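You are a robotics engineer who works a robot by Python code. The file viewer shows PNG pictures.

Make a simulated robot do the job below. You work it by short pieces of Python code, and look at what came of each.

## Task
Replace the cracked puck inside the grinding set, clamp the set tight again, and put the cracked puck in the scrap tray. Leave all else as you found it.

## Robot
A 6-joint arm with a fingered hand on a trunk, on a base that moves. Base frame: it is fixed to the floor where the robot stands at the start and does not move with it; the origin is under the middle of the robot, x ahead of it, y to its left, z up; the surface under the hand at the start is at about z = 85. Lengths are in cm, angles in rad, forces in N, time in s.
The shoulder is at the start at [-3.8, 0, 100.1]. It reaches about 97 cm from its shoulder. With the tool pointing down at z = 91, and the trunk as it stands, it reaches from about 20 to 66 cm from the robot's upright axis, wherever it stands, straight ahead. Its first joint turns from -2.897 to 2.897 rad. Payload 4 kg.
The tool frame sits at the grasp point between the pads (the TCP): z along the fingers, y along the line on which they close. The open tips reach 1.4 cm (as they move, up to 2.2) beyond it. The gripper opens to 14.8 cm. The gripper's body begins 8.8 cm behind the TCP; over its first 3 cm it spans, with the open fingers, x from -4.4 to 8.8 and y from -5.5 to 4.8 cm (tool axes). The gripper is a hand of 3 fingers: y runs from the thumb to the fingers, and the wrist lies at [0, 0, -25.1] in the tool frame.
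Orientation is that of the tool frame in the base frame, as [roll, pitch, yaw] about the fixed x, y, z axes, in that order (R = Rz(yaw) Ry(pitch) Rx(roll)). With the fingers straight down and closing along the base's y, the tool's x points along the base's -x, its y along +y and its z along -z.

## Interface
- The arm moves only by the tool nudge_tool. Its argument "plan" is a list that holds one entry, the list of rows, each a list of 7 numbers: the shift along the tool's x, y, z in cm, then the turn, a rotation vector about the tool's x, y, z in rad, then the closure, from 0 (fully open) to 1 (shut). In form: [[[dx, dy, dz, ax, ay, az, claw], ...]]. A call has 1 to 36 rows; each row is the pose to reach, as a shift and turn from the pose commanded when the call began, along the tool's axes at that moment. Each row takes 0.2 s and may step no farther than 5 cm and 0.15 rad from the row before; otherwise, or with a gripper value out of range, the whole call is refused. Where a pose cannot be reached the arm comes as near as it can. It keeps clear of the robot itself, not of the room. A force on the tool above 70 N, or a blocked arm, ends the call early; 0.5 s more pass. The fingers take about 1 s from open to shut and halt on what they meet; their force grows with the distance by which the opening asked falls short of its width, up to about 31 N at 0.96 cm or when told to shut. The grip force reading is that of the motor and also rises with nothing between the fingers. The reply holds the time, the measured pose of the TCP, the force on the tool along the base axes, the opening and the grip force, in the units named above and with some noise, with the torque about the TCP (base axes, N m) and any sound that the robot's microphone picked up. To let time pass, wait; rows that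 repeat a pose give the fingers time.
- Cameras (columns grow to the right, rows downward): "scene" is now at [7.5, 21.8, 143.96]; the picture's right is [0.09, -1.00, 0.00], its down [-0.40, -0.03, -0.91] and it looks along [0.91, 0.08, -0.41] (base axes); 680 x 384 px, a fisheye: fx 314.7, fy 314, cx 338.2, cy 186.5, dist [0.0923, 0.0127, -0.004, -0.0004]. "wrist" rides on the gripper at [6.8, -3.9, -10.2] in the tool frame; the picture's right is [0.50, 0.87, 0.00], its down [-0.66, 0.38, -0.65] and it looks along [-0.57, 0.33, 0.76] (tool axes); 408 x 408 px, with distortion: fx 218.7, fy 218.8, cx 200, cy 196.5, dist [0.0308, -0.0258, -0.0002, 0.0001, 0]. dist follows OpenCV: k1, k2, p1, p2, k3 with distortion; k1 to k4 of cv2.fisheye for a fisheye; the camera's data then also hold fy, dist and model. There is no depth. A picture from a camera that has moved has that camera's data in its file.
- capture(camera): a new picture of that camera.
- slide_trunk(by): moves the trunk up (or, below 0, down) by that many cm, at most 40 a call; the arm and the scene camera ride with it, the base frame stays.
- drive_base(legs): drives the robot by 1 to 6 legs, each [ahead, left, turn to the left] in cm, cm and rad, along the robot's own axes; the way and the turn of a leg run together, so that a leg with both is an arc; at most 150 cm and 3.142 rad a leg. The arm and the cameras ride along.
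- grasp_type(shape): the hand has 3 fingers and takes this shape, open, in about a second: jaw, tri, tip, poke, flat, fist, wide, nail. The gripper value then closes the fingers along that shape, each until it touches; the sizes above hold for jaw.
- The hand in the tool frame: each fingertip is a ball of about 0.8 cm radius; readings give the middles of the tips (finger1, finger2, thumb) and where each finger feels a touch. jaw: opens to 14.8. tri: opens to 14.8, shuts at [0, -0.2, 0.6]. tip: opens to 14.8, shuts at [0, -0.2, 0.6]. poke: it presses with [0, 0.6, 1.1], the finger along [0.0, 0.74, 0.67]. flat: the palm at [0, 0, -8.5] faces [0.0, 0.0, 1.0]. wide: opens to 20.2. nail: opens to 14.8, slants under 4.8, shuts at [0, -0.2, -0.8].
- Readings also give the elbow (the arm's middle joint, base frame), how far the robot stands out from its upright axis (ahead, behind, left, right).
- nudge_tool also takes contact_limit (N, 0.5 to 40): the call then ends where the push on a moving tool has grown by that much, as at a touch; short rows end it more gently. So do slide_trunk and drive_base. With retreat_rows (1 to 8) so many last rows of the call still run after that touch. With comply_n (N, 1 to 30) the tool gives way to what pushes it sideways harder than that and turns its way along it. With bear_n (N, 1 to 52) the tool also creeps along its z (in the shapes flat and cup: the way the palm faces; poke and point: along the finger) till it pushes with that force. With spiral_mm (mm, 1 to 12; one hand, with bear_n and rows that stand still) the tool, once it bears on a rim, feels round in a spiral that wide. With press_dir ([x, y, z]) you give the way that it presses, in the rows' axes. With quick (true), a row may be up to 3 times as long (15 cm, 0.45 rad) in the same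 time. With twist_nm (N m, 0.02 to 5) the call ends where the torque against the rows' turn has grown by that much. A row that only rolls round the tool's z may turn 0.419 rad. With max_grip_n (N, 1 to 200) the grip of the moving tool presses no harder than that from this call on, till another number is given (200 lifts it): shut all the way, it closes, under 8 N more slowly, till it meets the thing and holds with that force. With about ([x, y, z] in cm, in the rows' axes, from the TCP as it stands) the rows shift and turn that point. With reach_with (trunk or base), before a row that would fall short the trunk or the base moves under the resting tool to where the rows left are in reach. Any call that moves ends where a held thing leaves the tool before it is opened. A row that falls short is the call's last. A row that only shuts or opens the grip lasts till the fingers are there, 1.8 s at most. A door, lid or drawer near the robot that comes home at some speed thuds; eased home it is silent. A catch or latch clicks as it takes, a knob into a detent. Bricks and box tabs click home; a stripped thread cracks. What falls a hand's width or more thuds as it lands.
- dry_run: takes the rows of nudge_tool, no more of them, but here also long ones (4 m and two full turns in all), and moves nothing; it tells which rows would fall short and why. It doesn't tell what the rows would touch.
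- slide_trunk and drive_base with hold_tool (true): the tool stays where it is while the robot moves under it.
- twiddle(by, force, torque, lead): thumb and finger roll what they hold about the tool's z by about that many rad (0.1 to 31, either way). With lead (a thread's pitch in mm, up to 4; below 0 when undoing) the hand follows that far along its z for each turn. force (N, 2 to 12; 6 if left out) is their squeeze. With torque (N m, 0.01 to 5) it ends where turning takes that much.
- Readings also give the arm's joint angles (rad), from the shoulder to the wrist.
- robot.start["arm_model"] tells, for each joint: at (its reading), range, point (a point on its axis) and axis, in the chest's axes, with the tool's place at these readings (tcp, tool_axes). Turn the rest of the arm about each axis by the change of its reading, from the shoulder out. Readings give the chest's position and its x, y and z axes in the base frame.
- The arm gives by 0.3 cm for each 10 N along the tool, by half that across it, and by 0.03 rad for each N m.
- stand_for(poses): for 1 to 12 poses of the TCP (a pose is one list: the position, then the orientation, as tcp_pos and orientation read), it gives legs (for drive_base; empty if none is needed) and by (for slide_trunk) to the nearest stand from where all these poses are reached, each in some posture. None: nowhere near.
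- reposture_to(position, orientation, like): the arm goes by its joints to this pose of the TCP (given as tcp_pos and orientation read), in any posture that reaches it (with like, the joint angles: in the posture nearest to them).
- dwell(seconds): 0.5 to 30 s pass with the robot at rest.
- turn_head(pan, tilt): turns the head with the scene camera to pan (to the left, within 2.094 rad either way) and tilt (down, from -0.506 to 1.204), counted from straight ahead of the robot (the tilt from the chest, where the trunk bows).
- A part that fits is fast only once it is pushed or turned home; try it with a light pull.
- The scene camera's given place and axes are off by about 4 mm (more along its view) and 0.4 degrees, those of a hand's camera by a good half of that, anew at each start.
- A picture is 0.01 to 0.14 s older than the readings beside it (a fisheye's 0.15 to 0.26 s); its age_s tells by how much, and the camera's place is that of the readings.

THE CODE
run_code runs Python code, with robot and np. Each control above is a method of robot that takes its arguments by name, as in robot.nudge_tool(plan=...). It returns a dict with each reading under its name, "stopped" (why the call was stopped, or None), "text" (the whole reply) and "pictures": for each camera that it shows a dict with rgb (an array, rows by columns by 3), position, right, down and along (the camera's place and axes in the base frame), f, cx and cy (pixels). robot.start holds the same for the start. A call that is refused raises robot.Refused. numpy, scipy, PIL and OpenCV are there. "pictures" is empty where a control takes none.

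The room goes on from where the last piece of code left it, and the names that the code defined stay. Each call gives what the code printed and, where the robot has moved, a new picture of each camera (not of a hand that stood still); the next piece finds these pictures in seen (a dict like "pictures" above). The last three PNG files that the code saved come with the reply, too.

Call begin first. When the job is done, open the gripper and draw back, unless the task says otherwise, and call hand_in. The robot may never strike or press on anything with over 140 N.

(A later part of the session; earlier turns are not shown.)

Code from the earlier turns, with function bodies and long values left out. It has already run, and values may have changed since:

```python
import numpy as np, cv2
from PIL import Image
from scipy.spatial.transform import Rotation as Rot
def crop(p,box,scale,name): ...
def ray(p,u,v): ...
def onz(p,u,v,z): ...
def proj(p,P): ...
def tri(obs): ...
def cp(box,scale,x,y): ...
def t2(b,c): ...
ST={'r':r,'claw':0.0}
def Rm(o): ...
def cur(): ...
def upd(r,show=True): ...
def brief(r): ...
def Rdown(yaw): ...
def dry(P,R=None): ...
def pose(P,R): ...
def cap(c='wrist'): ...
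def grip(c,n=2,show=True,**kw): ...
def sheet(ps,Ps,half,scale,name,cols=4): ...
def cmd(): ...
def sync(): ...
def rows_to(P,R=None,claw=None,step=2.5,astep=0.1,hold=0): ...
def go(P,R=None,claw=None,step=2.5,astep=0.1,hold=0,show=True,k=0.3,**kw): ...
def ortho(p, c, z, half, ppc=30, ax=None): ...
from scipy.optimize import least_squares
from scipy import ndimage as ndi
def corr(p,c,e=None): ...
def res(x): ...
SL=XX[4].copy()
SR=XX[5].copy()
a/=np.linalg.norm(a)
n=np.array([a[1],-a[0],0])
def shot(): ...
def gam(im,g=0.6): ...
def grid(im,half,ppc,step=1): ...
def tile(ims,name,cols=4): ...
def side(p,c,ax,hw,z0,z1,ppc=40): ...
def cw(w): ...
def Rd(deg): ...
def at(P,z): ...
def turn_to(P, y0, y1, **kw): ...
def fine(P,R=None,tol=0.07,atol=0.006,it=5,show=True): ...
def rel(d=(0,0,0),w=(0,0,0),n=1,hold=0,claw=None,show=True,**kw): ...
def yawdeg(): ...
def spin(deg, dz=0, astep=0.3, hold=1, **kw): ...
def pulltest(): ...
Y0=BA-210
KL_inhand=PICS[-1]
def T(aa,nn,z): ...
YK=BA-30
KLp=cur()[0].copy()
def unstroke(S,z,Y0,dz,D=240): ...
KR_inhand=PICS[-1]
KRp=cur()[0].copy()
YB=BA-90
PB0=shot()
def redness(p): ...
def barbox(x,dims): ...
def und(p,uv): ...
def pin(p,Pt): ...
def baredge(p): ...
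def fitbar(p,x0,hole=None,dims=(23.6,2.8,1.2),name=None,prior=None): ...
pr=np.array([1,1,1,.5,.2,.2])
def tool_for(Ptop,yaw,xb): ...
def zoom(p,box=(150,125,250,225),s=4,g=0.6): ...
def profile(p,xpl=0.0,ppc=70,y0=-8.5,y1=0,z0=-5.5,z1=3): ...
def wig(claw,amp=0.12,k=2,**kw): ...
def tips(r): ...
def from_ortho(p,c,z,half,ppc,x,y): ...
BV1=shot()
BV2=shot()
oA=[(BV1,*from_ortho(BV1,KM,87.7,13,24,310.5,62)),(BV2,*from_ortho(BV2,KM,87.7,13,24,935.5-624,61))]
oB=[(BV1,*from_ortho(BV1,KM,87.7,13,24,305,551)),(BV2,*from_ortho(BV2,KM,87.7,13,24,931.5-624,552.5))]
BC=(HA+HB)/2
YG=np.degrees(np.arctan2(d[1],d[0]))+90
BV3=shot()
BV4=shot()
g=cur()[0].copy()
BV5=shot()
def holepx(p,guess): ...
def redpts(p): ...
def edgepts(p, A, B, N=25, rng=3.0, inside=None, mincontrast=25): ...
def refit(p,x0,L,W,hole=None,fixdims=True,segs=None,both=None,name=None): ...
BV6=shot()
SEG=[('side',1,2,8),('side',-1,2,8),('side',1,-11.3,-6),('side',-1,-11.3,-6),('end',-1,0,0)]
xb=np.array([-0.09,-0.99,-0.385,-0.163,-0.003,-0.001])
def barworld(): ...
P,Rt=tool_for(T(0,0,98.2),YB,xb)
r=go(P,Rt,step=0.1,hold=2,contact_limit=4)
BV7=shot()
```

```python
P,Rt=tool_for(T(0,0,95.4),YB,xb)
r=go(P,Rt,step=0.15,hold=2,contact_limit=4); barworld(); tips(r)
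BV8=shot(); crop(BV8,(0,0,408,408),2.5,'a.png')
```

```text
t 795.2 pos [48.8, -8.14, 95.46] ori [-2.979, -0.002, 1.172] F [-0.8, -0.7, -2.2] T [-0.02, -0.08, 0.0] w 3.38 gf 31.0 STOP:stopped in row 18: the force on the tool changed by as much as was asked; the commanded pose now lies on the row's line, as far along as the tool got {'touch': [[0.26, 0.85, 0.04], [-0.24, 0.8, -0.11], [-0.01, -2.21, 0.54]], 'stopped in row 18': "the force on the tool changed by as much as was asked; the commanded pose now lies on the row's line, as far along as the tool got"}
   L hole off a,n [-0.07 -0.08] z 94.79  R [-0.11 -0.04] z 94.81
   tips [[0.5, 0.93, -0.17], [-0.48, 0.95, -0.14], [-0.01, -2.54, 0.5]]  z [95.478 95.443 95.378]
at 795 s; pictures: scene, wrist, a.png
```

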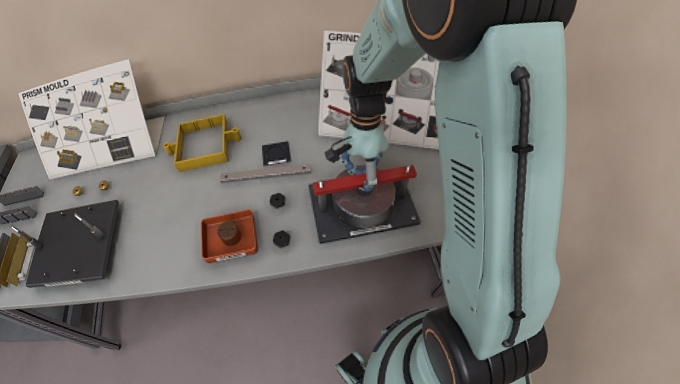

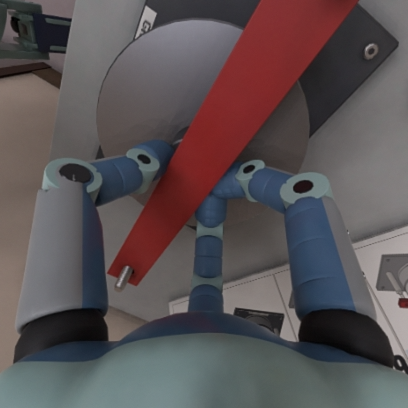

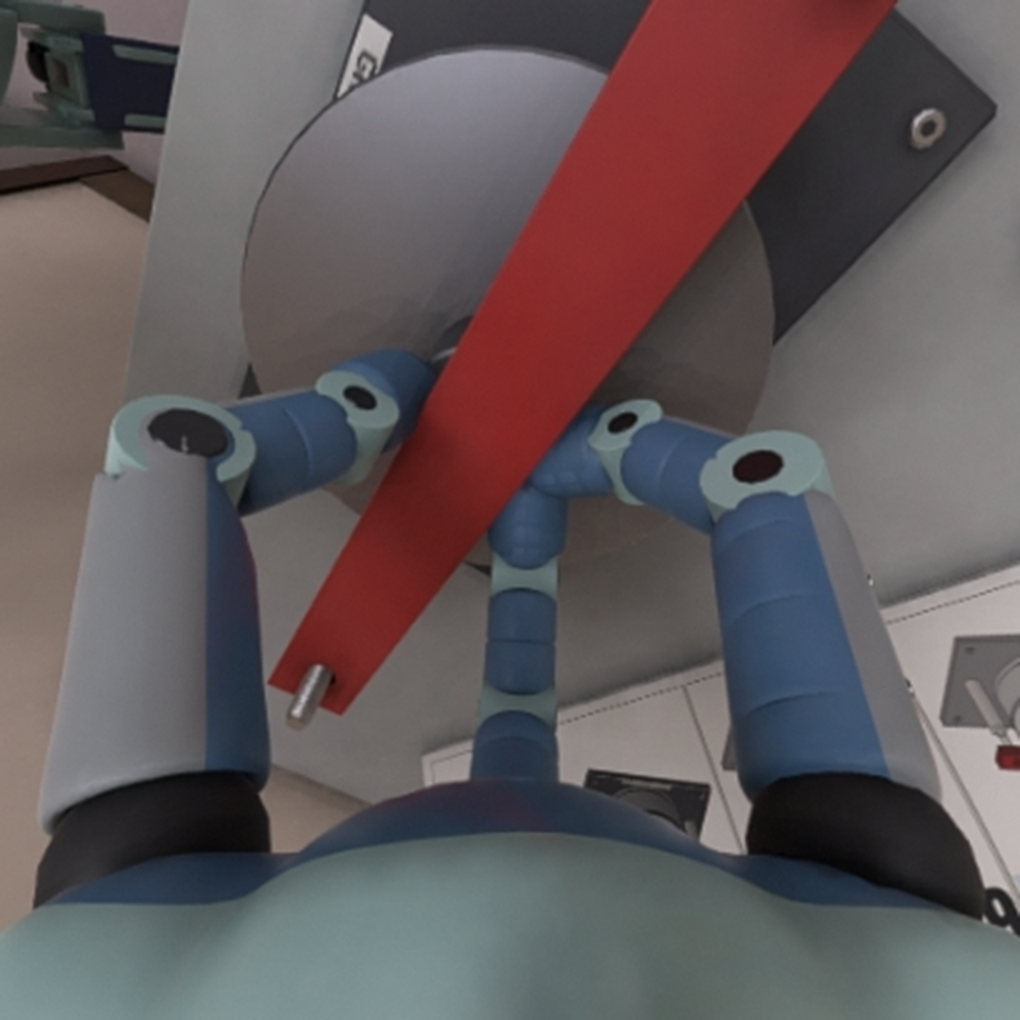

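```python
rows=[[0,0,0,0,0,0,cw(w)] for w in [2.8,3.2,3.6,4.0,4.5,5.2,6.2,6.2]]
upd(robot.nudge_tool(plan=[rows])); ST['claw']=cw(6.2)
sync(); p0=cur()[0]
go(p0+np.array([0,0,3.5]),cur()[1],step=0.7,contact_limit=4)
go(T(0,0.75,106),Rd(YB),claw=cw(8.4),hold=3); BV9=shot()
upd(robot.grasp_type(shape='tip'),False); ST['claw']=0
go(at(KLp,105),Rd(YK),claw=cw(5.6),astep=0.14)
go(at(KLp,92),hold=2); K1=shot()
go(at(KLp,90.2),hold=2); K2=shot()
tile([zoom(q,(120,160,200,220),7) for q in (PB0,BV9)],'a.png',2)
tile([grid(gam(ortho(p,KLp,86.9,3.2,90)),3.2,90) for p in (K1,K2)],'b.png',2)
```

```text
t 797.5 pos [48.8, -8.14, 95.44] ori [-2.979, -0.002, 1.172] F [0.0, 0.4, -0.1] T [-0.01, -0.02, 0.02] w 6.28 gf 0.0  {'mean force': [-0.12, 0.02, 0.7]}
t 799.3 pos [48.87, -8.0, 98.83] ori [-2.979, -0.002, 1.172] F [0.5, -0.7, 0.4] T [0.01, -0.01, 0.01] w 6.31 gf 0.2  
t 800.7 pos [48.69, -8.12, 105.61] ori [3.14, -0.002, 1.174] F [0.1, -0.3, 0.1] T [-0.03, 0.0, -0.01] w 8.34 gf 0.0  {'mean force': [0.32, 0.24, 0.0]}
t 803.8 pos [60.59, 9.83, 104.9] ori [-3.14, -0.003, 2.218] F [-0.6, 0.3, -0.1] T [0.0, -0.01, 0.0] w 5.38 gf 0.0  
t 805.5 pos [60.83, 9.44, 92.17] ori [3.139, -0.002, 2.216] F [0.2, 0.2, 0.4] T [0.03, 0.02, 0.01] w 5.62 gf 0.0  {'mean force': [0.13, 0.6, 0.21]}
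t 806.3 pos [60.59, 9.65, 90.21] ori [3.139, -0.002, 2.216] F [1.0, -0.1, -0.3] T [-0.01, 0.0, -0.01] w 5.62 gf 0.2  {'mean force': [-0.19, 0.06, -0.48]}
at 806 s; pictures: scene, wrist, a.png, b.png
```

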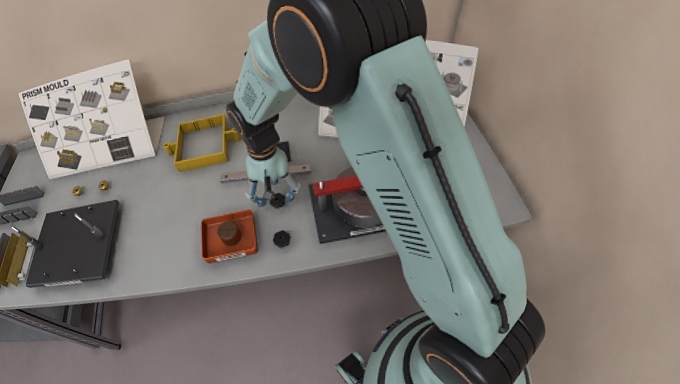

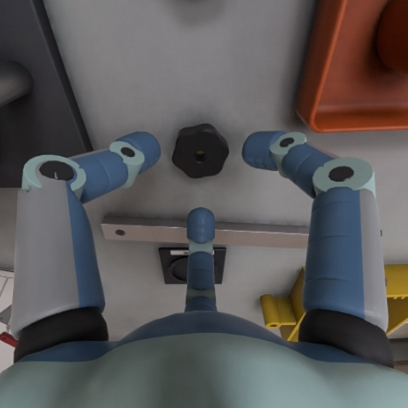

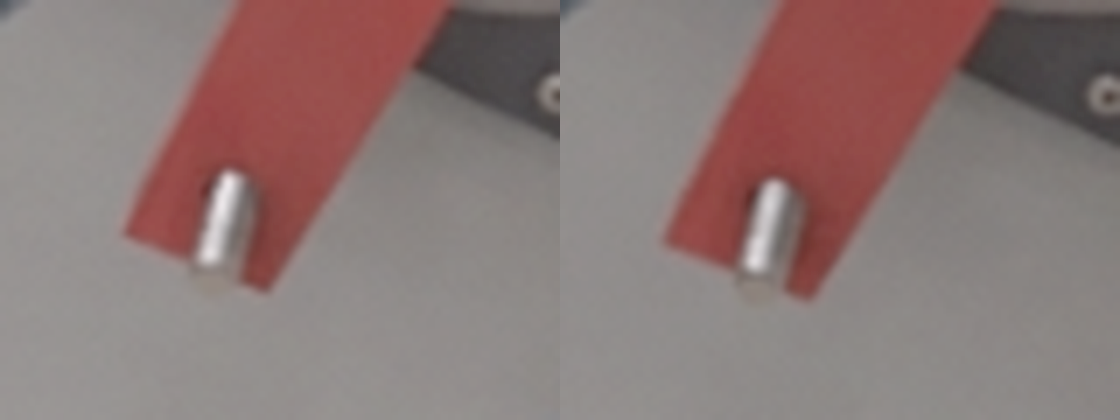

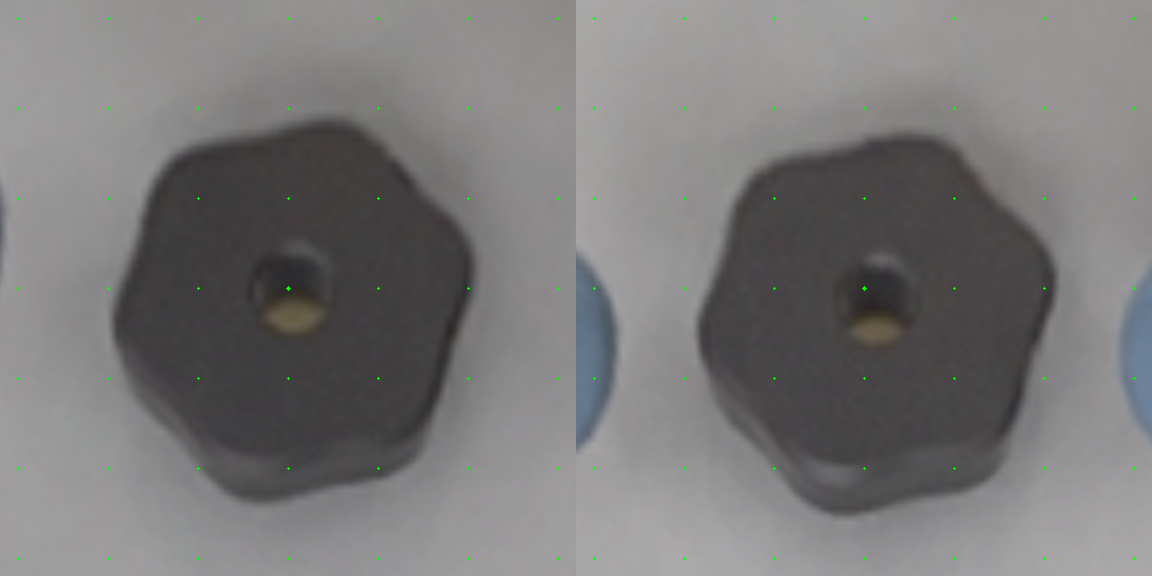

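```python
KG=KLp-0.1*a-0.05*n
go(at(KG,88.5),Rd(YK+9),hold=1)
go(at(KG,86.72),step=0.5,hold=2,contact_limit=4)
fine(at(KG,86.7),tol=0.13,it=2)
grip(cw(4.5),n=2); r=grip(1,n=4); tips(r); KZ=cur()[0][2]
sync(); go(at(KG,90),Rd(YK+9),step=0.7)
go(at(KG,104)); 
go(at(SL,104),Rd(Y0+300),astep=0.14)
go(at(SL,101.2),hold=2); K3=shot()
tile([zoom(q,(150,125,250,225),6,0.5) for q in (KL_inhand,K3)],'a.png',2); tips(ST['r'])
```

```text
t 807.3 pos [60.41, 9.4, 88.42] ori [-3.141, -0.004, 2.376] F [-0.5, 0.7, -0.3] T [0.01, -0.01, 0.03] w 5.62 gf 0.0  
t 808.6 pos [60.62, 9.72, 86.72] ori [3.141, -0.002, 2.375] F [1.3, -0.2, -0.3] T [-0.02, -0.03, 0.0] w 5.62 gf 0.1  {'mean force': [-0.18, 0.42, 0.08]}
  fine [ 0.04 -0.07  0.05]
  fine [-0.18 -0.02 -0.13]
t 809.7 pos [60.73, 9.6, 86.83] ori [3.142, -0.005, 2.374] F [-0.6, -0.4, -0.4] T [-0.04, 0.01, -0.03] w 5.62 gf 0.1  
t 811.0 pos [60.72, 9.59, 86.8] ori [-3.141, -0.002, 2.376] F [-0.4, 0.9, -0.8] T [0.01, 0.0, 0.02] w 4.54 gf 0.1  {'mean force': [-0.18, 0.12, -0.21]}
t 812.6 pos [60.72, 9.59, 86.79] ori [-3.141, -0.002, 2.376] F [-0.2, -0.6, 0.0] T [0.01, 0.01, -0.02] w 3.35 gf 30.9  {'mean force': [-0.02, -0.02, -0.1], 'touch': [[1.81, 1.13, 0.59], [-1.74, 1.1, 0.6], [-0.01, -1.78, 0.44]]}
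   tips [[2.19, 1.35, 0.64], [-2.16, 1.34, 0.61], [0.0, -2.11, 0.5]]  z [86.154 86.175 86.291]
t 814.1 pos [60.55, 9.4, 89.95] ori [-3.141, -0.002, 2.376] F [0.4, 0.1, -0.1] T [-0.02, -0.02, 0.01] w 3.35 gf 31.3  {'touch': [[1.79, 1.19, 0.55], [-1.7, 1.1, 0.64], [-0.01, -1.83, 0.51]]}
t 815.8 pos [60.6, 9.52, 103.85] ori [-3.141, -0.002, 2.376] F [0.6, 0.3, -0.6] T [-0.03, 0.01, 0.0] w 3.37 gf 21.4  {'touch': [[1.81, 1.04, 0.61], [-1.73, 0.98, 0.6], [-0.05, -1.86, 0.47]]}
t 819.1 pos [51.84, 1.28, 104.09] ori [-3.138, -0.004, -1.973] F [-0.5, 0.7, -0.7] T [-0.01, -0.01, -0.01] w 3.4 gf 22.5  {'touch': [[1.74, 1.02, 0.47], [-1.74, 1.03, 0.62], [0.06, -1.91, 0.55]]}
t 819.9 pos [51.82, 1.27, 101.12] ori [-3.14, -0.004, -1.974] F [-0.1, 0.5, -1.1] T [0.02, -0.03, -0.01] w 3.4 gf 23.0  {'mean force': [0.01, 0.01, -0.77], 'touch': [[1.81, 0.99, 0.59], [-1.63, 0.97, 0.65], [-0.04, -1.87, 0.6]]}
   tips [[2.18, 1.19, 0.5], [-2.12, 1.19, 0.57], [-0.01, -2.43, 0.64]]  z [100.627 100.54  100.484]
at 820 s; pictures: scene, wrist, a.png
```

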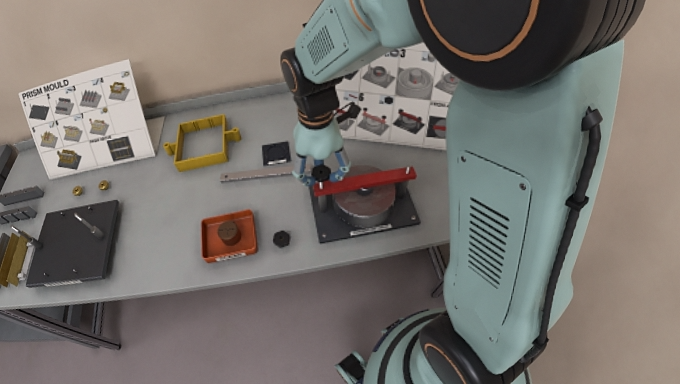

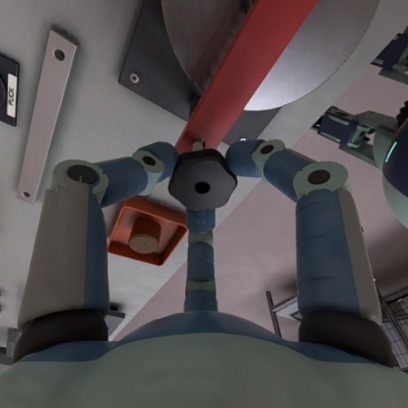

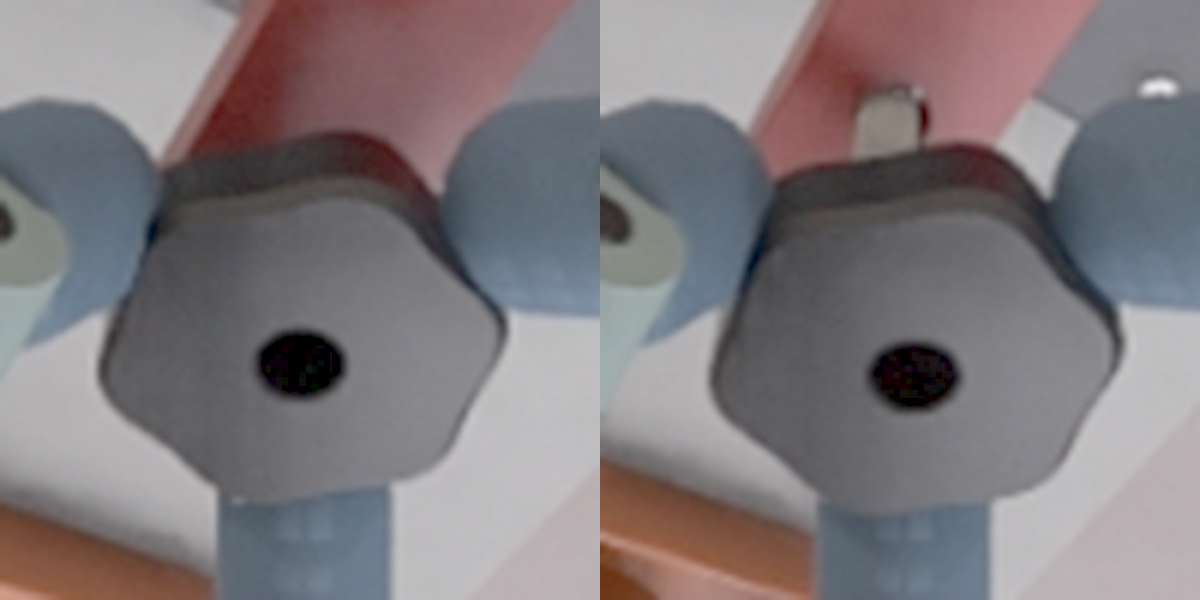

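```python
def hole_tool(p,uv,zt):
    tp,tR=p['tcp']; o,d=ray(p,*uv); o=tR.T@(o-tp); d=tR.T@d; return o+d*(zt-o[2])/d[2]
uv0=cp((150,125),6,300,365); uv1=cp((150,125),6,914-600,376)
tp,tR=KL_inhand['tcp']; o,d=ray(KL_inhand,*uv0); t=((SL-o)[:2]@d[:2])/(d[:2]@d[:2]); H0=tR.T@(o+t*d-tp); print('ref',H0,(o+t*d-SL))
H1=hole_tool(K3,uv1,H0[2]-0.15); print(H1)
Rk=Rd(Y0+300); off=Rk@np.array([H1[0],H1[1],0]); print(off)
fine(at(SL-off,100.6),Rk,tol=0.1,it=4)
r=go(at(SL-off,97.6),Rk,step=0.15,hold=2,contact_limit=4); tips(r)
K4=shot(); tile([zoom(q,(150,125,250,225),6,0.5) for q in (K3,K4)],'a.png',2)
```

```text
ref [-0.003  0.017  0.102] [-0.01  -0.001  1.377]
[-0.048  0.195 -0.048]
[-0.161  0.12   0.   ]
  fine [ 0.13 -0.06 -0.13]
  fine [-0.03  0.01 -0.05]
t 821.1 pos [52.09, 1.25, 100.65] ori [3.14, 0.004, -1.97] F [-0.1, -0.1, -0.5] T [-0.04, -0.06, 0.01] w 3.36 gf 23.6  {'touch': [[1.73, 1.03, 0.5], [-1.74, 1.0, 0.58], [0.01, -1.92, 0.63]]}
t 823.5 pos [52.13, 1.23, 99.53] ori [3.138, 0.004, -1.97] F [-1.5, 1.9, -1.0] T [0.02, 0.03, 0.01] w 3.41 gf 26.0 STOP:stopped in row 9: the force on the tool changed by as much as was asked; the commanded pose now lies on the row's line, as far along as the tool got {'touch': [[1.83, 1.06, 0.55], [-1.67, 1.15, 0.63], [0.0, -1.96, 0.51]], 'stopped in row 9': "the force on the tool changed by as much as was asked; the commanded pose now lies on the row's line, as far along as the tool got"}
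   tips [[2.11, 1.22, 0.47], [-2.17, 1.26, 0.58], [0.01, -2.29, 0.52]]  z [99.056 98.963 99.002]
at 823 s; pictures: scene, wrist, a.png
```

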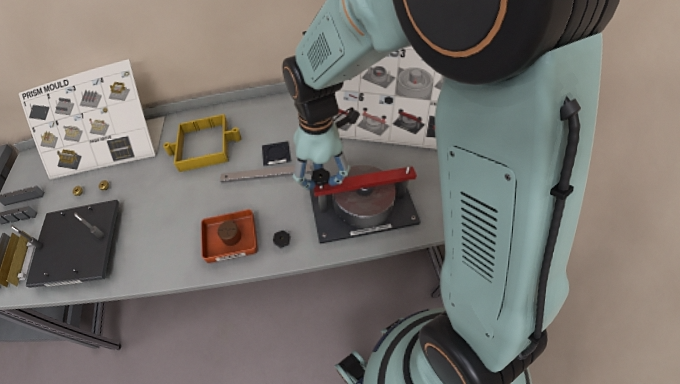

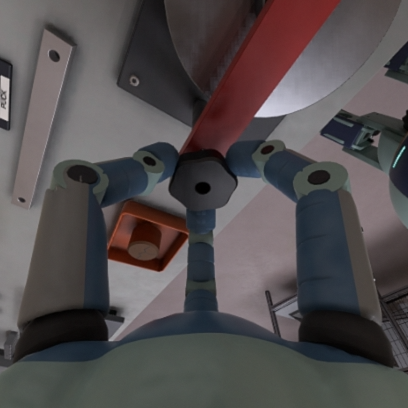

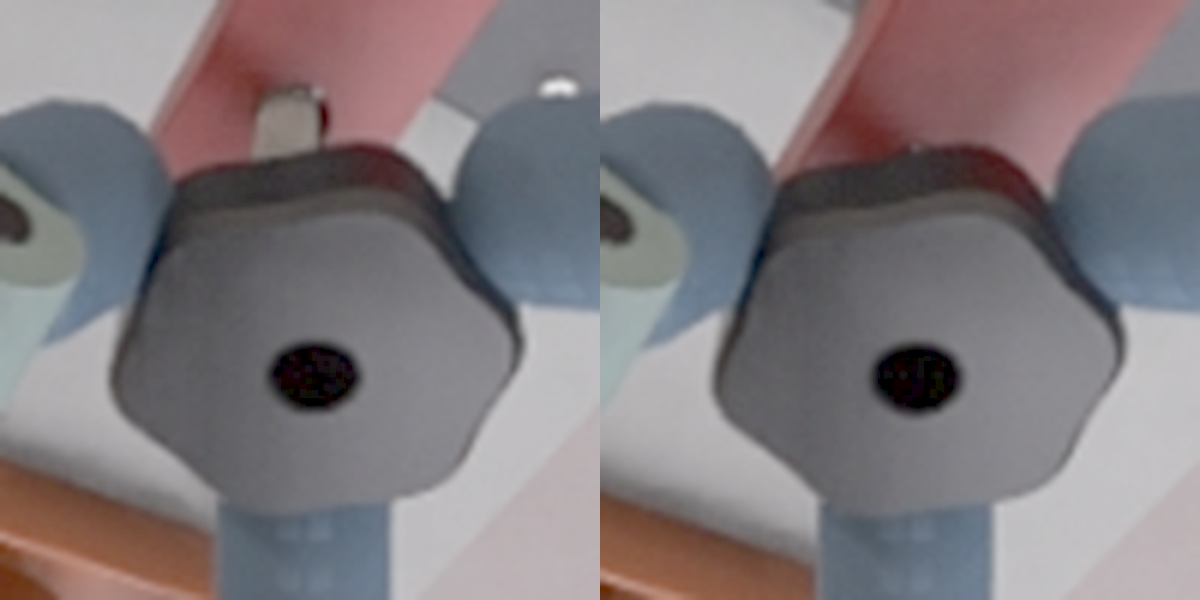

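```python
tg=np.array([51.98,1.37,0])
r=go(at(tg,99.55),Rk,step=0.1,hold=2)
r=go(at(tg,97.6),Rk,step=0.12,hold=2,contact_limit=5); tips(r)
K4=shot(); tile([zoom(q,(150,125,250,225),6,0.5) for q in (K3,K4)],'a.png',2)
```

```text
t 824.6 pos [51.99, 1.54, 99.61] ori [-3.138, -0.004, -1.97] F [0.2, -1.5, -1.0] T [0.02, 0.01, -0.01] w 3.42 gf 21.5  {'mean force': [-0.17, -0.12, -0.21], 'touch': [[1.81, 0.95, 0.54], [-1.65, 1.12, 0.54], [-0.04, -1.95, 0.42]]}
t 828.6 pos [52.08, 1.27, 97.92] ori [-3.137, -0.005, -1.969] F [0.6, 0.5, 1.1] T [0.03, -0.01, 0.03] w 3.43 gf 31.2 STOP:stopped in row 18: the force on the tool changed by as much as was asked; the commanded pose now lies on the row's line, as far along as the tool got {'touch': [[1.75, 1.07, 0.55], [-1.69, 1.04, 0.48], [0.05, -1.92, 0.51]], 'stopped in row 18': "the force on the tool changed by as much as was asked; the commanded pose now lies on the row's line, as far along as the tool got"}
   tips [[2.1, 1.36, 0.46], [-2.15, 1.23, 0.5], [0.01, -2.29, 0.52]]  z [97.464 97.404 97.411]
at 829 s; pictures: scene, wrist, a.png
```

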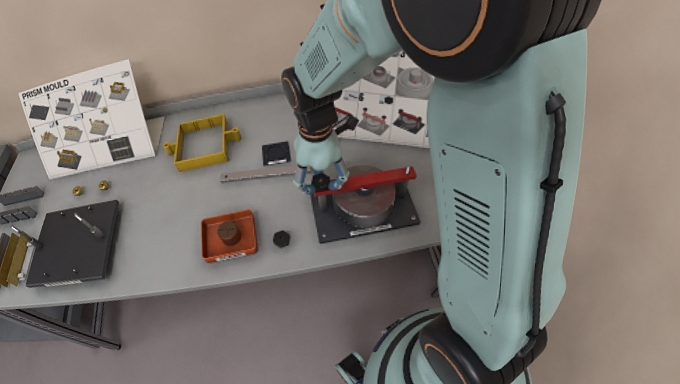

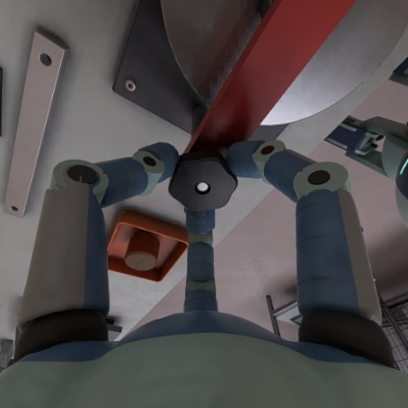

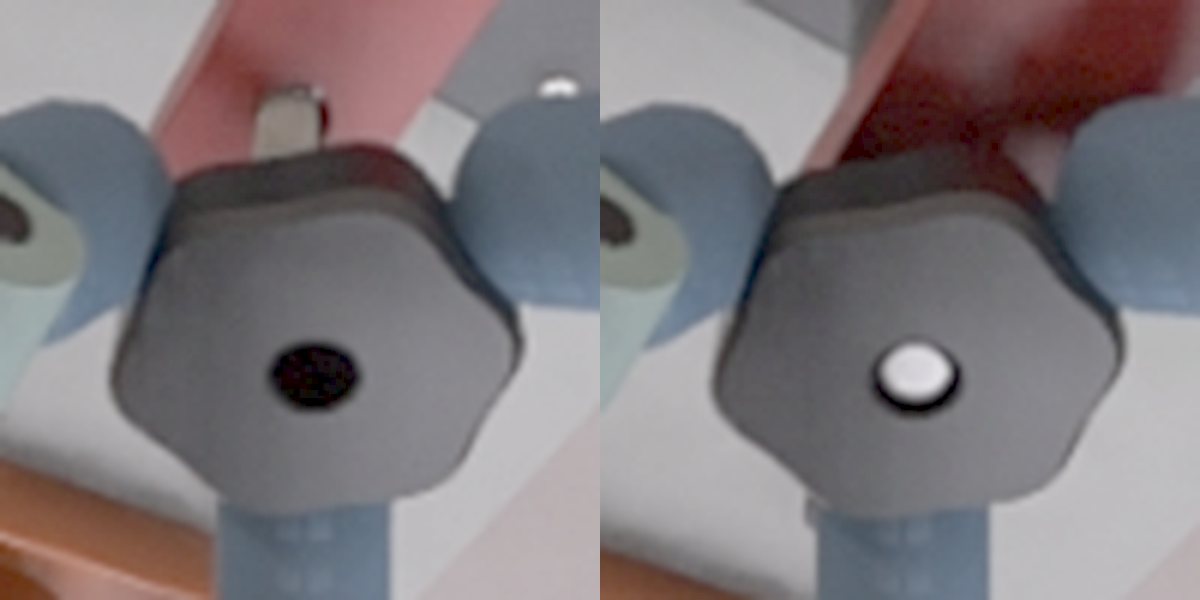

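```python
sync(); ab=[float(H1[0])*0.7,float(H1[1])*0.7,0]
r=rel(d=(0,0,0.1),hold=2)
for i in range(3):
    rows=[[0,0,0.035*(j+1)/7,0,0,np.radians(100)*(j+1)/7,1.0] for j in range(7)]
    r=upd(robot.nudge_tool(plan=[rows+[rows[-1]]*2],about=ab,twist_nm=0.3))
    if r['stopped']: break
sync(); print(yawdeg())
K5=shot()
print(pulltest())
K6=shot(); tile([zoom(q,(150,125,250,225),6,0.5) for q in (K5,K6)],'a.png',2)
```

```text
t 829.5 pos [52.07, 1.28, 97.9] ori [-3.138, -0.007, -1.97] F [-0.2, 0.1, 2.3] T [0.0, 0.03, 0.0] w 3.49 gf 30.8  {'mean force': [-0.33, 0.15, 2.96], 'touch': [[1.7, 0.87, 0.54], [-1.64, 1.02, 0.49], [-0.05, -1.92, 0.57]]}
t 831.4 pos [51.71, 1.33, 97.94] ori [-3.137, 0.002, 2.565] F [1.9, 2.1, 3.1] T [0.07, -0.02, 0.0] w 3.5 gf 30.6  {'mean force': [2.2, 1.97, 3.51], 'touch': [[1.76, 1.06, 0.44], [-1.7, 1.09, 0.45], [-0.01, -1.81, 0.49]]}
t 833.3 pos [51.77, 1.59, 97.76] ori [3.138, 0.005, 0.827] F [1.7, -0.3, 3.1] T [-0.03, 0.0, 0.04] w 3.49 gf 31.0  {'mean force': [1.04, 0.06, 2.79], 'touch': [[1.75, 1.01, 0.49], [-1.7, 1.07, 0.5], [-0.01, -1.79, 0.46]]}
t 835.2 pos [51.99, 1.53, 97.92] ori [3.14, -0.006, -0.923] F [0.9, 2.1, 2.6] T [0.08, -0.06, 0.05] w 3.49 gf 31.2  {'mean force': [-0.06, 2.07, 2.8], 'touch': [[1.74, 0.98, 0.41], [-1.68, 1.0, 0.52], [0.06, -1.92, 0.53]]}
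-142.88455200172635
(False, -7.23, np.float64(97.92))
at 837 s; pictures: scene, wrist, a.png
```

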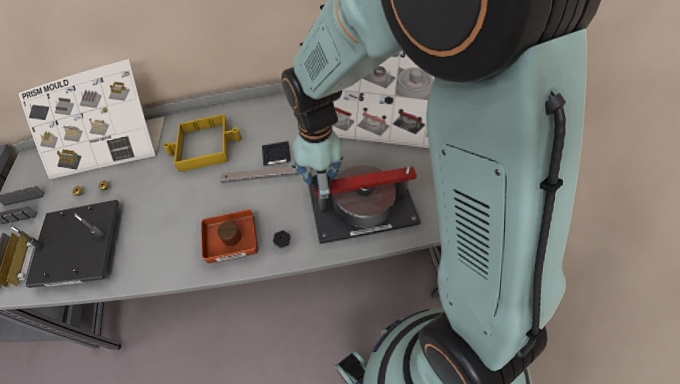

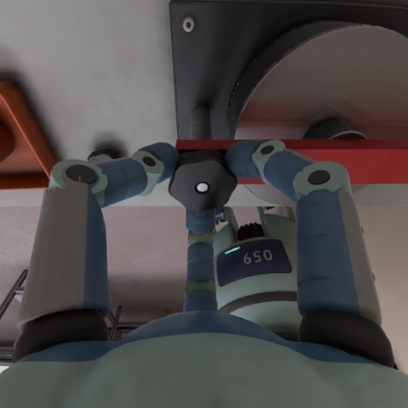

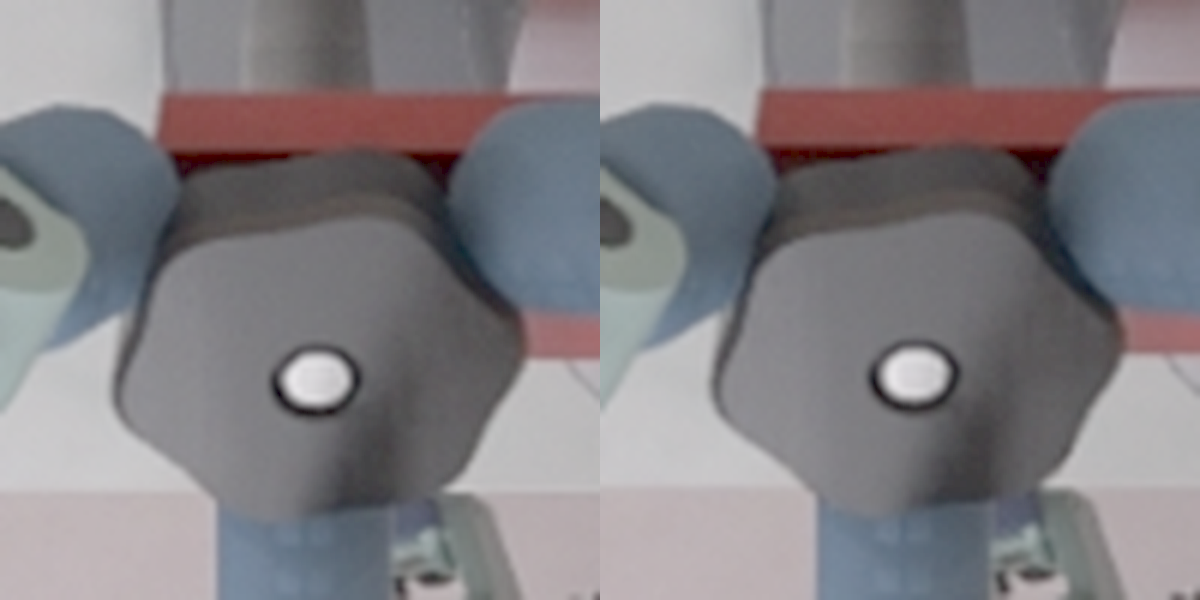

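```python
def instroke(S,z,Ys,D,twist=0.25,prevD=None,astep=0.25):
    # open, swing back to yaw Ys, grip, turn clockwise by D
    grip(cw(5.2),show=False); sync()
    y=yawdeg(); y=y-360 if y>170 else y
    go(at(S,z+0.2),Rd(y),show=False)
    spin(Ys-y,astep=0.4)
    go(at(S,z),Rd(Ys),hold=1,show=False)
    r=grip(1,n=3,show=False); zg=r['tcp_pos'][2]; w=r['grip_width']; y1=yawdeg()
    r=spin(-D,dz=-0.125*D/360,astep=astep,hold=2,twist_nm=twist)
    y2=yawdeg()
    print('grip z',zg,'w',w,'turned',round((y1-y2)%360,1),'end',r['tcp_pos'],r.get('mean force',r['ft_force']),r['wrist_torque'],r['stopped'],r.get('touch'),r.get('sound'))
    return r
rel(d=(0,0,0.2),show=False)
instroke(SL,98.0,Y0+300,300); K7=shot()
grip(cw(5.6)); sync()
go(at(SL,104),Rd(Y0),step=1.5)
turn_to(at(KRp,104),Y0,YK)
go(at(KRp,92),hold=2); K1=shot()
go(at(KRp,90.2),hold=2); K2=shot()
tile([grid(gam(ortho(p,KRp,86.9,3.2,90)),3.2,90) for p in (K1,K2)],'b.png',2)
Image.fromarray(zoom(K7,(150,125,250,225),6,0.5)).save('a.png')
```

```text
grip z 97.98 w 3.73 turned 299.9 end [51.94, 1.4, 97.91] [-0.12, 0.25, 0.22] [-0.04, -0.01, 0.04] None [[1.71, 0.95, 0.49], [-1.7, 0.96, 0.54], [-0.01, -2.04, 0.51]] None
t 851.6 pos [52.02, 1.39, 97.88] ori [-3.139, -0.001, -0.922] F [0.3, 0.4, -0.2] T [0.03, 0.01, 0.03] w 5.8 gf 0.1  {'mean force': [-0.15, -0.18, -1.3]}
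t 853.0 pos [51.87, 1.28, 104.16] ori [-3.137, -0.001, -0.924] F [0.1, -0.9, -0.1] T [-0.04, 0.01, 0.02] w 5.8 gf 0.0  
t 858.7 pos [50.64, 14.17, 104.07] ori [3.139, 0.0, 2.216] F [0.6, 0.5, 0.7] T [-0.02, -0.01, -0.03] w 5.8 gf 0.0  
t 860.2 pos [50.42, 13.79, 91.87] ori [-3.138, -0.003, 2.219] F [0.1, 0.4, 0.0] T [0.02, -0.01, 0.0] w 5.8 gf 0.0  {'mean force': [0.59, -0.06, -0.15]}
t 860.9 pos [50.67, 13.97, 90.23] ori [-3.138, -0.003, 2.219] F [-0.3, -0.1, 0.0] T [-0.02, -0.01, -0.02] w 5.8 gf 0.1  {'mean force': [-0.15, 0.18, -0.06]}
at 861 s; pictures: scene, wrist, b.png, a.png
```

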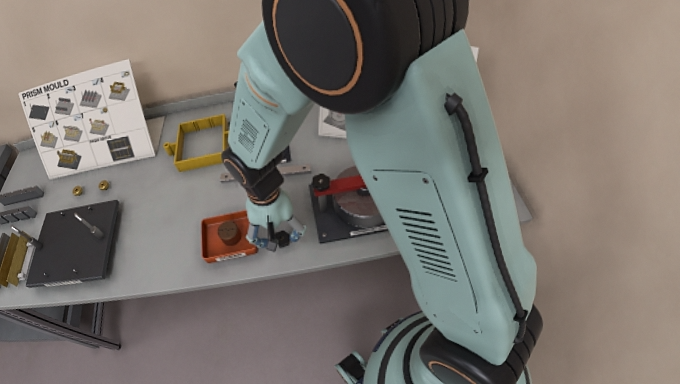

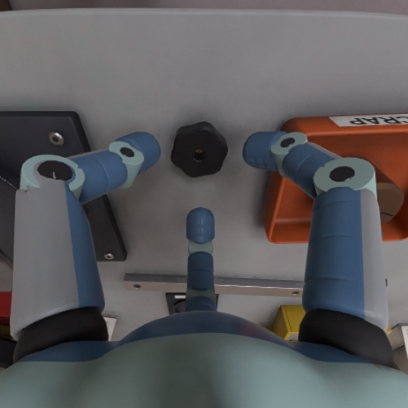

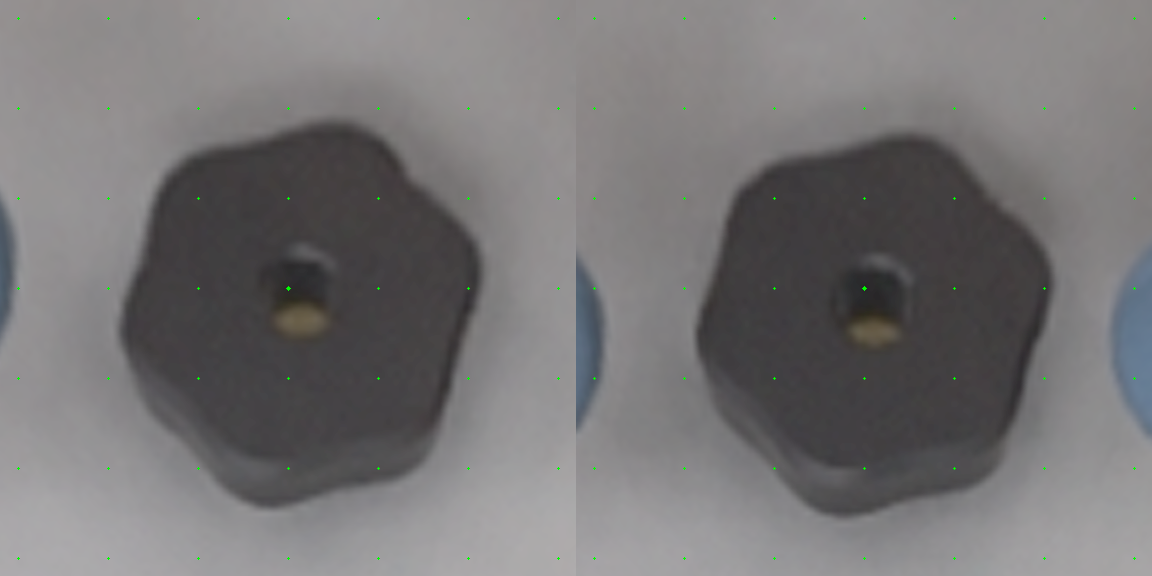

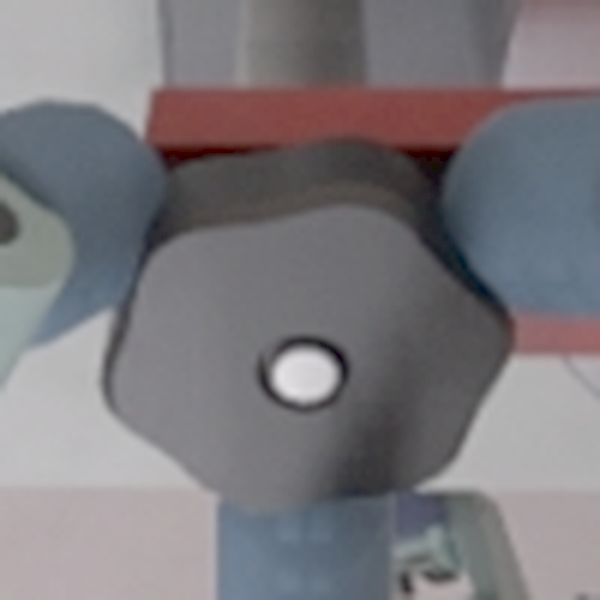

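```python
KG=KRp-0.12*a-0.05*n
go(at(KG,88.5),Rd(YK+9),hold=1)
go(at(KG,86.85),step=0.5,hold=2,contact_limit=4)
fine(at(KG,86.85),tol=0.13,it=3)
grip(cw(4.5),n=2); r=grip(1,n=4); tips(r); KZ=cur()[0][2]
sync(); go(at(KG,90),Rd(YK+9),step=0.7)
go(at(KG,104.5)); 
go(at(SR,104.5),Rd(Y0+240),astep=0.14)
go(at(SR,101.2),hold=2); K3=shot()
tile([zoom(q,(150,125,250,225),6,0.5) for q in (KR_inhand,K3)],'a.png',2); tips(ST['r'])
```

```text
t 861.6 pos [50.6, 13.96, 88.58] ori [-3.138, -0.005, 2.375] F [0.1, -0.5, 0.9] T [-0.01, 0.03, -0.01] w 5.8 gf 0.0  
t 863.0 pos [50.45, 14.18, 86.76] ori [-3.137, -0.004, 2.373] F [0.1, -0.2, 0.2] T [-0.01, 0.0, 0.01] w 5.8 gf 0.0  {'mean force': [-0.18, -0.06, 0.01]}
  fine [ 0.02 -0.09  0.13]
  fine [-0.    0.16 -0.24]
  fine [-0.01  0.11  0.05]
t 864.9 pos [50.56, 13.85, 86.8] ori [-3.137, -0.005, 2.383] F [-0.3, 0.5, -0.3] T [0.0, 0.01, -0.02] w 5.8 gf 0.0  
t 866.4 pos [50.57, 13.87, 86.79] ori [-3.134, -0.002, 2.38] F [0.3, 1.2, -0.8] T [-0.01, -0.02, 0.03] w 4.51 gf 0.1  {'mean force': [-0.17, -0.39, -0.23]}
t 868.0 pos [50.57, 13.87, 86.78] ori [-3.134, -0.002, 2.38] F [-0.5, -0.3, 0.1] T [-0.04, -0.01, -0.02] w 3.37 gf 21.8  {'mean force': [0.02, 0.08, -0.05], 'touch': [[1.85, 0.97, 0.54], [-1.7, 1.11, 0.55], [0.12, -1.79, 0.59]]}
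   tips [[2.2, 1.31, 0.62], [-2.12, 1.29, 0.53], [0.02, -2.32, 0.63]]  z [86.154 86.236 86.168]
t 869.5 pos [50.59, 14.09, 89.97] ori [3.139, -0.003, 2.374] F [-0.5, 0.3, 0.7] T [-0.01, -0.01, -0.03] w 3.37 gf 21.3  {'touch': [[1.82, 1.07, 0.57], [-1.68, 1.0, 0.43], [-0.01, -1.86, 0.61]]}
t 871.1 pos [50.32, 13.93, 104.64] ori [3.135, -0.001, 2.373] F [0.0, 0.0, -1.4] T [-0.01, -0.01, -0.03] w 3.37 gf 22.2  {'touch': [[1.79, 1.08, 0.46], [-1.75, 0.99, 0.5], [-0.02, -1.77, 0.54]]}
t 874.1 pos [44.01, -17.29, 104.39] ori [3.137, 0.002, -3.018] F [-0.6, 0.0, -0.2] T [0.0, 0.0, -0.01] w 3.38 gf 21.3  {'touch': [[1.8, 0.94, 0.51], [-1.68, 1.08, 0.5], [-0.03, -1.74, 0.56]]}
t 874.9 pos [44.09, -16.93, 100.96] ori [3.139, 0.002, -3.02] F [0.3, -0.4, -0.1] T [0.0, -0.01, 0.02] w 3.38 gf 21.4  {'mean force': [0.38, 0.15, -0.82], 'touch': [[1.69, 1.12, 0.53], [-1.68, 1.06, 0.43], [0.05, -1.83, 0.47]]}
   tips [[2.19, 1.31, 0.46], [-2.15, 1.38, 0.52], [-0.05, -2.31, 0.47]]  z [100.499 100.448 100.484]
at 875 s; pictures: scene, wrist, a.png
```

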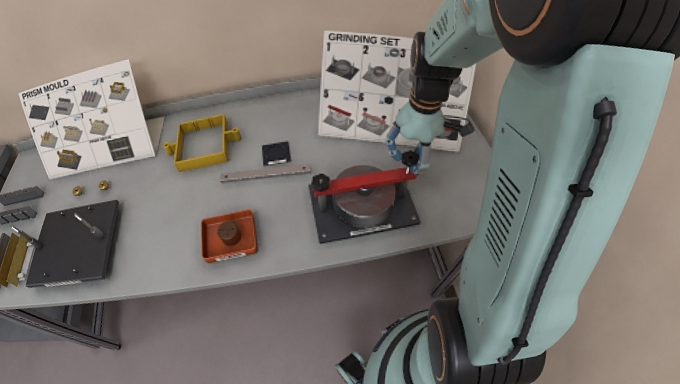

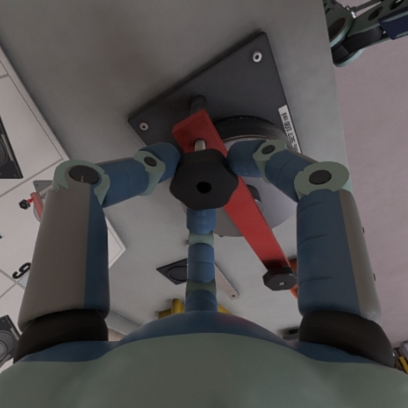

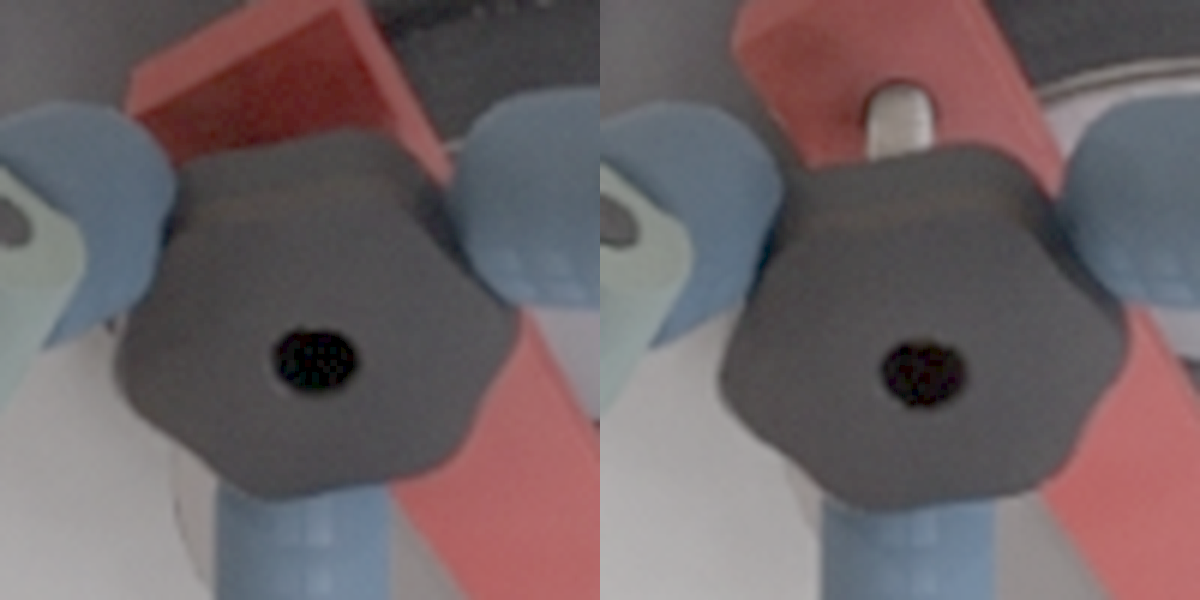

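```python
uv0=cp((150,125),6,316,360); uv1=cp((150,125),6,925-600,374)
tp,tR=KR_inhand['tcp']; o,d=ray(KR_inhand,*uv0); t=((SR-o)[:2]@d[:2])/(d[:2]@d[:2]); H0=tR.T@(o+t*d-tp); print('ref',H0,(o+t*d-SR))
H1=hole_tool(K3,uv1,-0.05); print(H1)
Rk=Rd(Y0+240); off=Rk@np.array([H1[0],H1[1],0]); print(off)
tg=SR-0.85*off
fine(at(tg,100.3),Rk,tol=0.1,it=4)
r=go(at(tg,97.6),Rk,step=0.12,hold=2,contact_limit=5); tips(r)
K4=shot(); tile([zoom(q,(150,125,250,225),6,0.5) for q in (K3,K4)],'a.png',2)
```

```text
ref [ 0.102 -0.057  0.193] [ 0.019 -0.024  1.318]
[-0.011  0.102 -0.05 ]
[-0.001  0.103  0.   ]
  fine [-0.05  0.01 -0.13]
  fine [-0.02  0.03 -0.12]
  fine [-0.   -0.04  0.13]
  fine [-0.    0.07 -0.07]
t 877.3 pos [44.13, -17.16, 100.37] ori [3.138, 0.0, -3.019] F [0.5, 0.3, -0.1] T [0.02, -0.02, 0.0] w 3.38 gf 21.7  {'touch': [[1.83, 1.13, 0.47], [-1.67, 1.1, 0.55], [-0.02, -1.77, 0.51]]}
t 882.6 pos [44.19, -17.13, 98.06] ori [3.14, 0.002, -3.017] F [0.4, -1.1, 0.9] T [-0.05, -0.02, 0.0] w 3.41 gf 30.6 STOP:stopped in row 24: the force on the tool changed by as much as was asked; the commanded pose now lies on the row's line, as far along as the tool got {'touch': [[1.88, 0.96, 0.48], [-1.85, 0.95, 0.52], [-0.01, -1.79, 0.49]], 'stopped in row 24': "the force on the tool changed by as much as was asked; the commanded pose now lies on the row's line, as far along as the tool got"}
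   tips [[2.08, 1.33, 0.51], [-2.17, 1.21, 0.48], [-0.05, -2.31, 0.47]]  z [97.548 97.586 97.586]
at 883 s; pictures: scene, wrist, a.png
```

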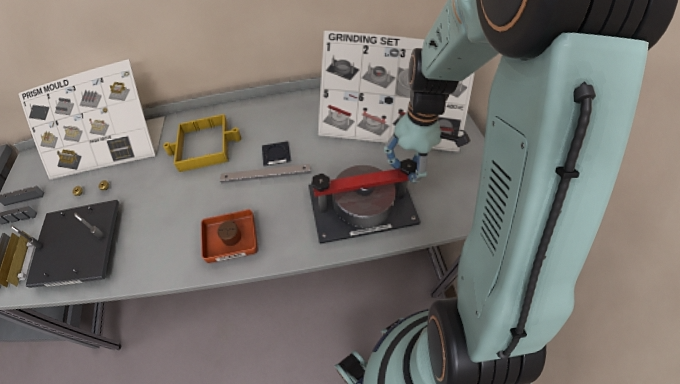

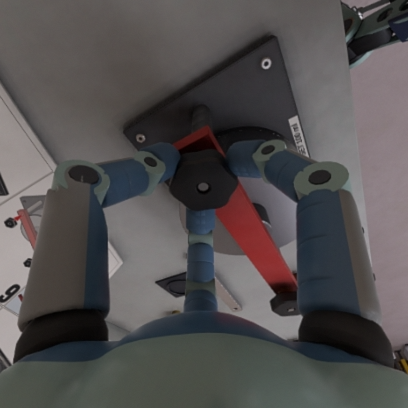

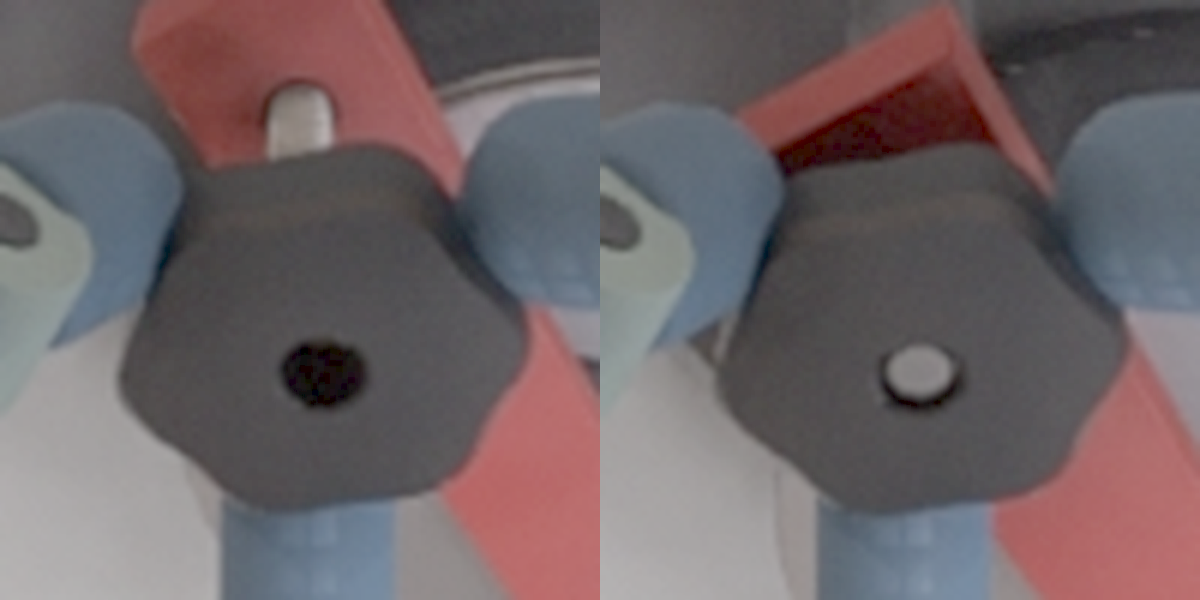

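```python
sync(); ab=[0,0.06,0]
r=rel(d=(0,0,0.1),hold=2)
for i in range(2):
    rows=[[0,0,0.04*(j+1)/8,0,0,np.radians(120)*(j+1)/8,1.0] for j in range(8)]
    r=upd(robot.nudge_tool(plan=[rows+[rows[-1]]*2],about=ab,twist_nm=0.3))
    if r['stopped']: break
sync(); print(yawdeg())
res=pulltest(); print(res)
assert not res[0]
rel(d=(0,0,0.2),show=False)
PICS=[]
for z in [98.02,97.95,97.9]:
    r=instroke(SR,z,Y0+240,240,twist=0.2); PICS.append(shot())
    if r['stopped']: break
tile([zoom(q,(150,125,250,225),4,0.5) for q in PICS],'a.png',3)
```

```text
t 883.6 pos [44.19, -17.15, 98.03] ori [3.14, 0.002, -3.019] F [0.1, -1.0, 2.3] T [0.02, 0.0, 0.0] w 3.47 gf 31.1  {'mean force': [0.01, -0.61, 2.83], 'touch': [[1.75, 1.03, 0.55], [-1.79, 1.13, 0.52], [-0.03, -1.74, 0.52]]}
t 885.7 pos [44.06, -17.01, 98.12] ori [-3.139, 0.0, 1.169] F [-2.2, 1.7, 3.0] T [0.04, 0.03, 0.04] w 3.47 gf 30.7  {'mean force': [-2.08, 1.67, 2.27], 'touch': [[1.85, 0.97, 0.43], [-1.69, 1.01, 0.6], [-0.04, -1.9, 0.54]]}
t 887.8 pos [44.07, -16.95, 97.97] ori [-3.136, -0.001, -0.93] F [1.4, 2.3, 1.9] T [0.0, -0.02, 0.02] w 3.44 gf 30.8  {'mean force': [1.17, 3.07, 2.68], 'touch': [[1.61, 0.97, 0.45], [-1.83, 0.99, 0.46], [-0.01, -1.9, 0.46]]}
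-143.28475450843214
(False, -7.23, np.float64(97.87))
grip z 98.07 w 3.53 turned 240.1 end [44.23, -16.95, 98.07] [2.91, 5.53, -0.43] [0.08, -0.05, 0.06] None [[1.69, 0.99, 0.49], [-1.82, 0.9, 0.49], [-0.03, -1.9, 0.5]] None
grip z 97.88 w 3.56 turned 240.1 end [44.23, -17.06, 97.73] [1.37, 2.91, -0.06] [0.07, 0.02, 0.03] None [[1.6, 1.0, 0.45], [-1.87, 0.92, 0.48], [-0.07, -2.02, 0.52]] None
grip z 97.72 w 3.73 turned 240.0 end [44.25, -16.94, 97.78] [-0.37, 0.34, -0.09] [0.01, 0.04, 0.02] None [[1.63, 1.01, 0.55], [-1.74, 1.02, 0.55], [0.02, -1.9, 0.48]] None
at 923 s; pictures: scene, wrist, a.png
```

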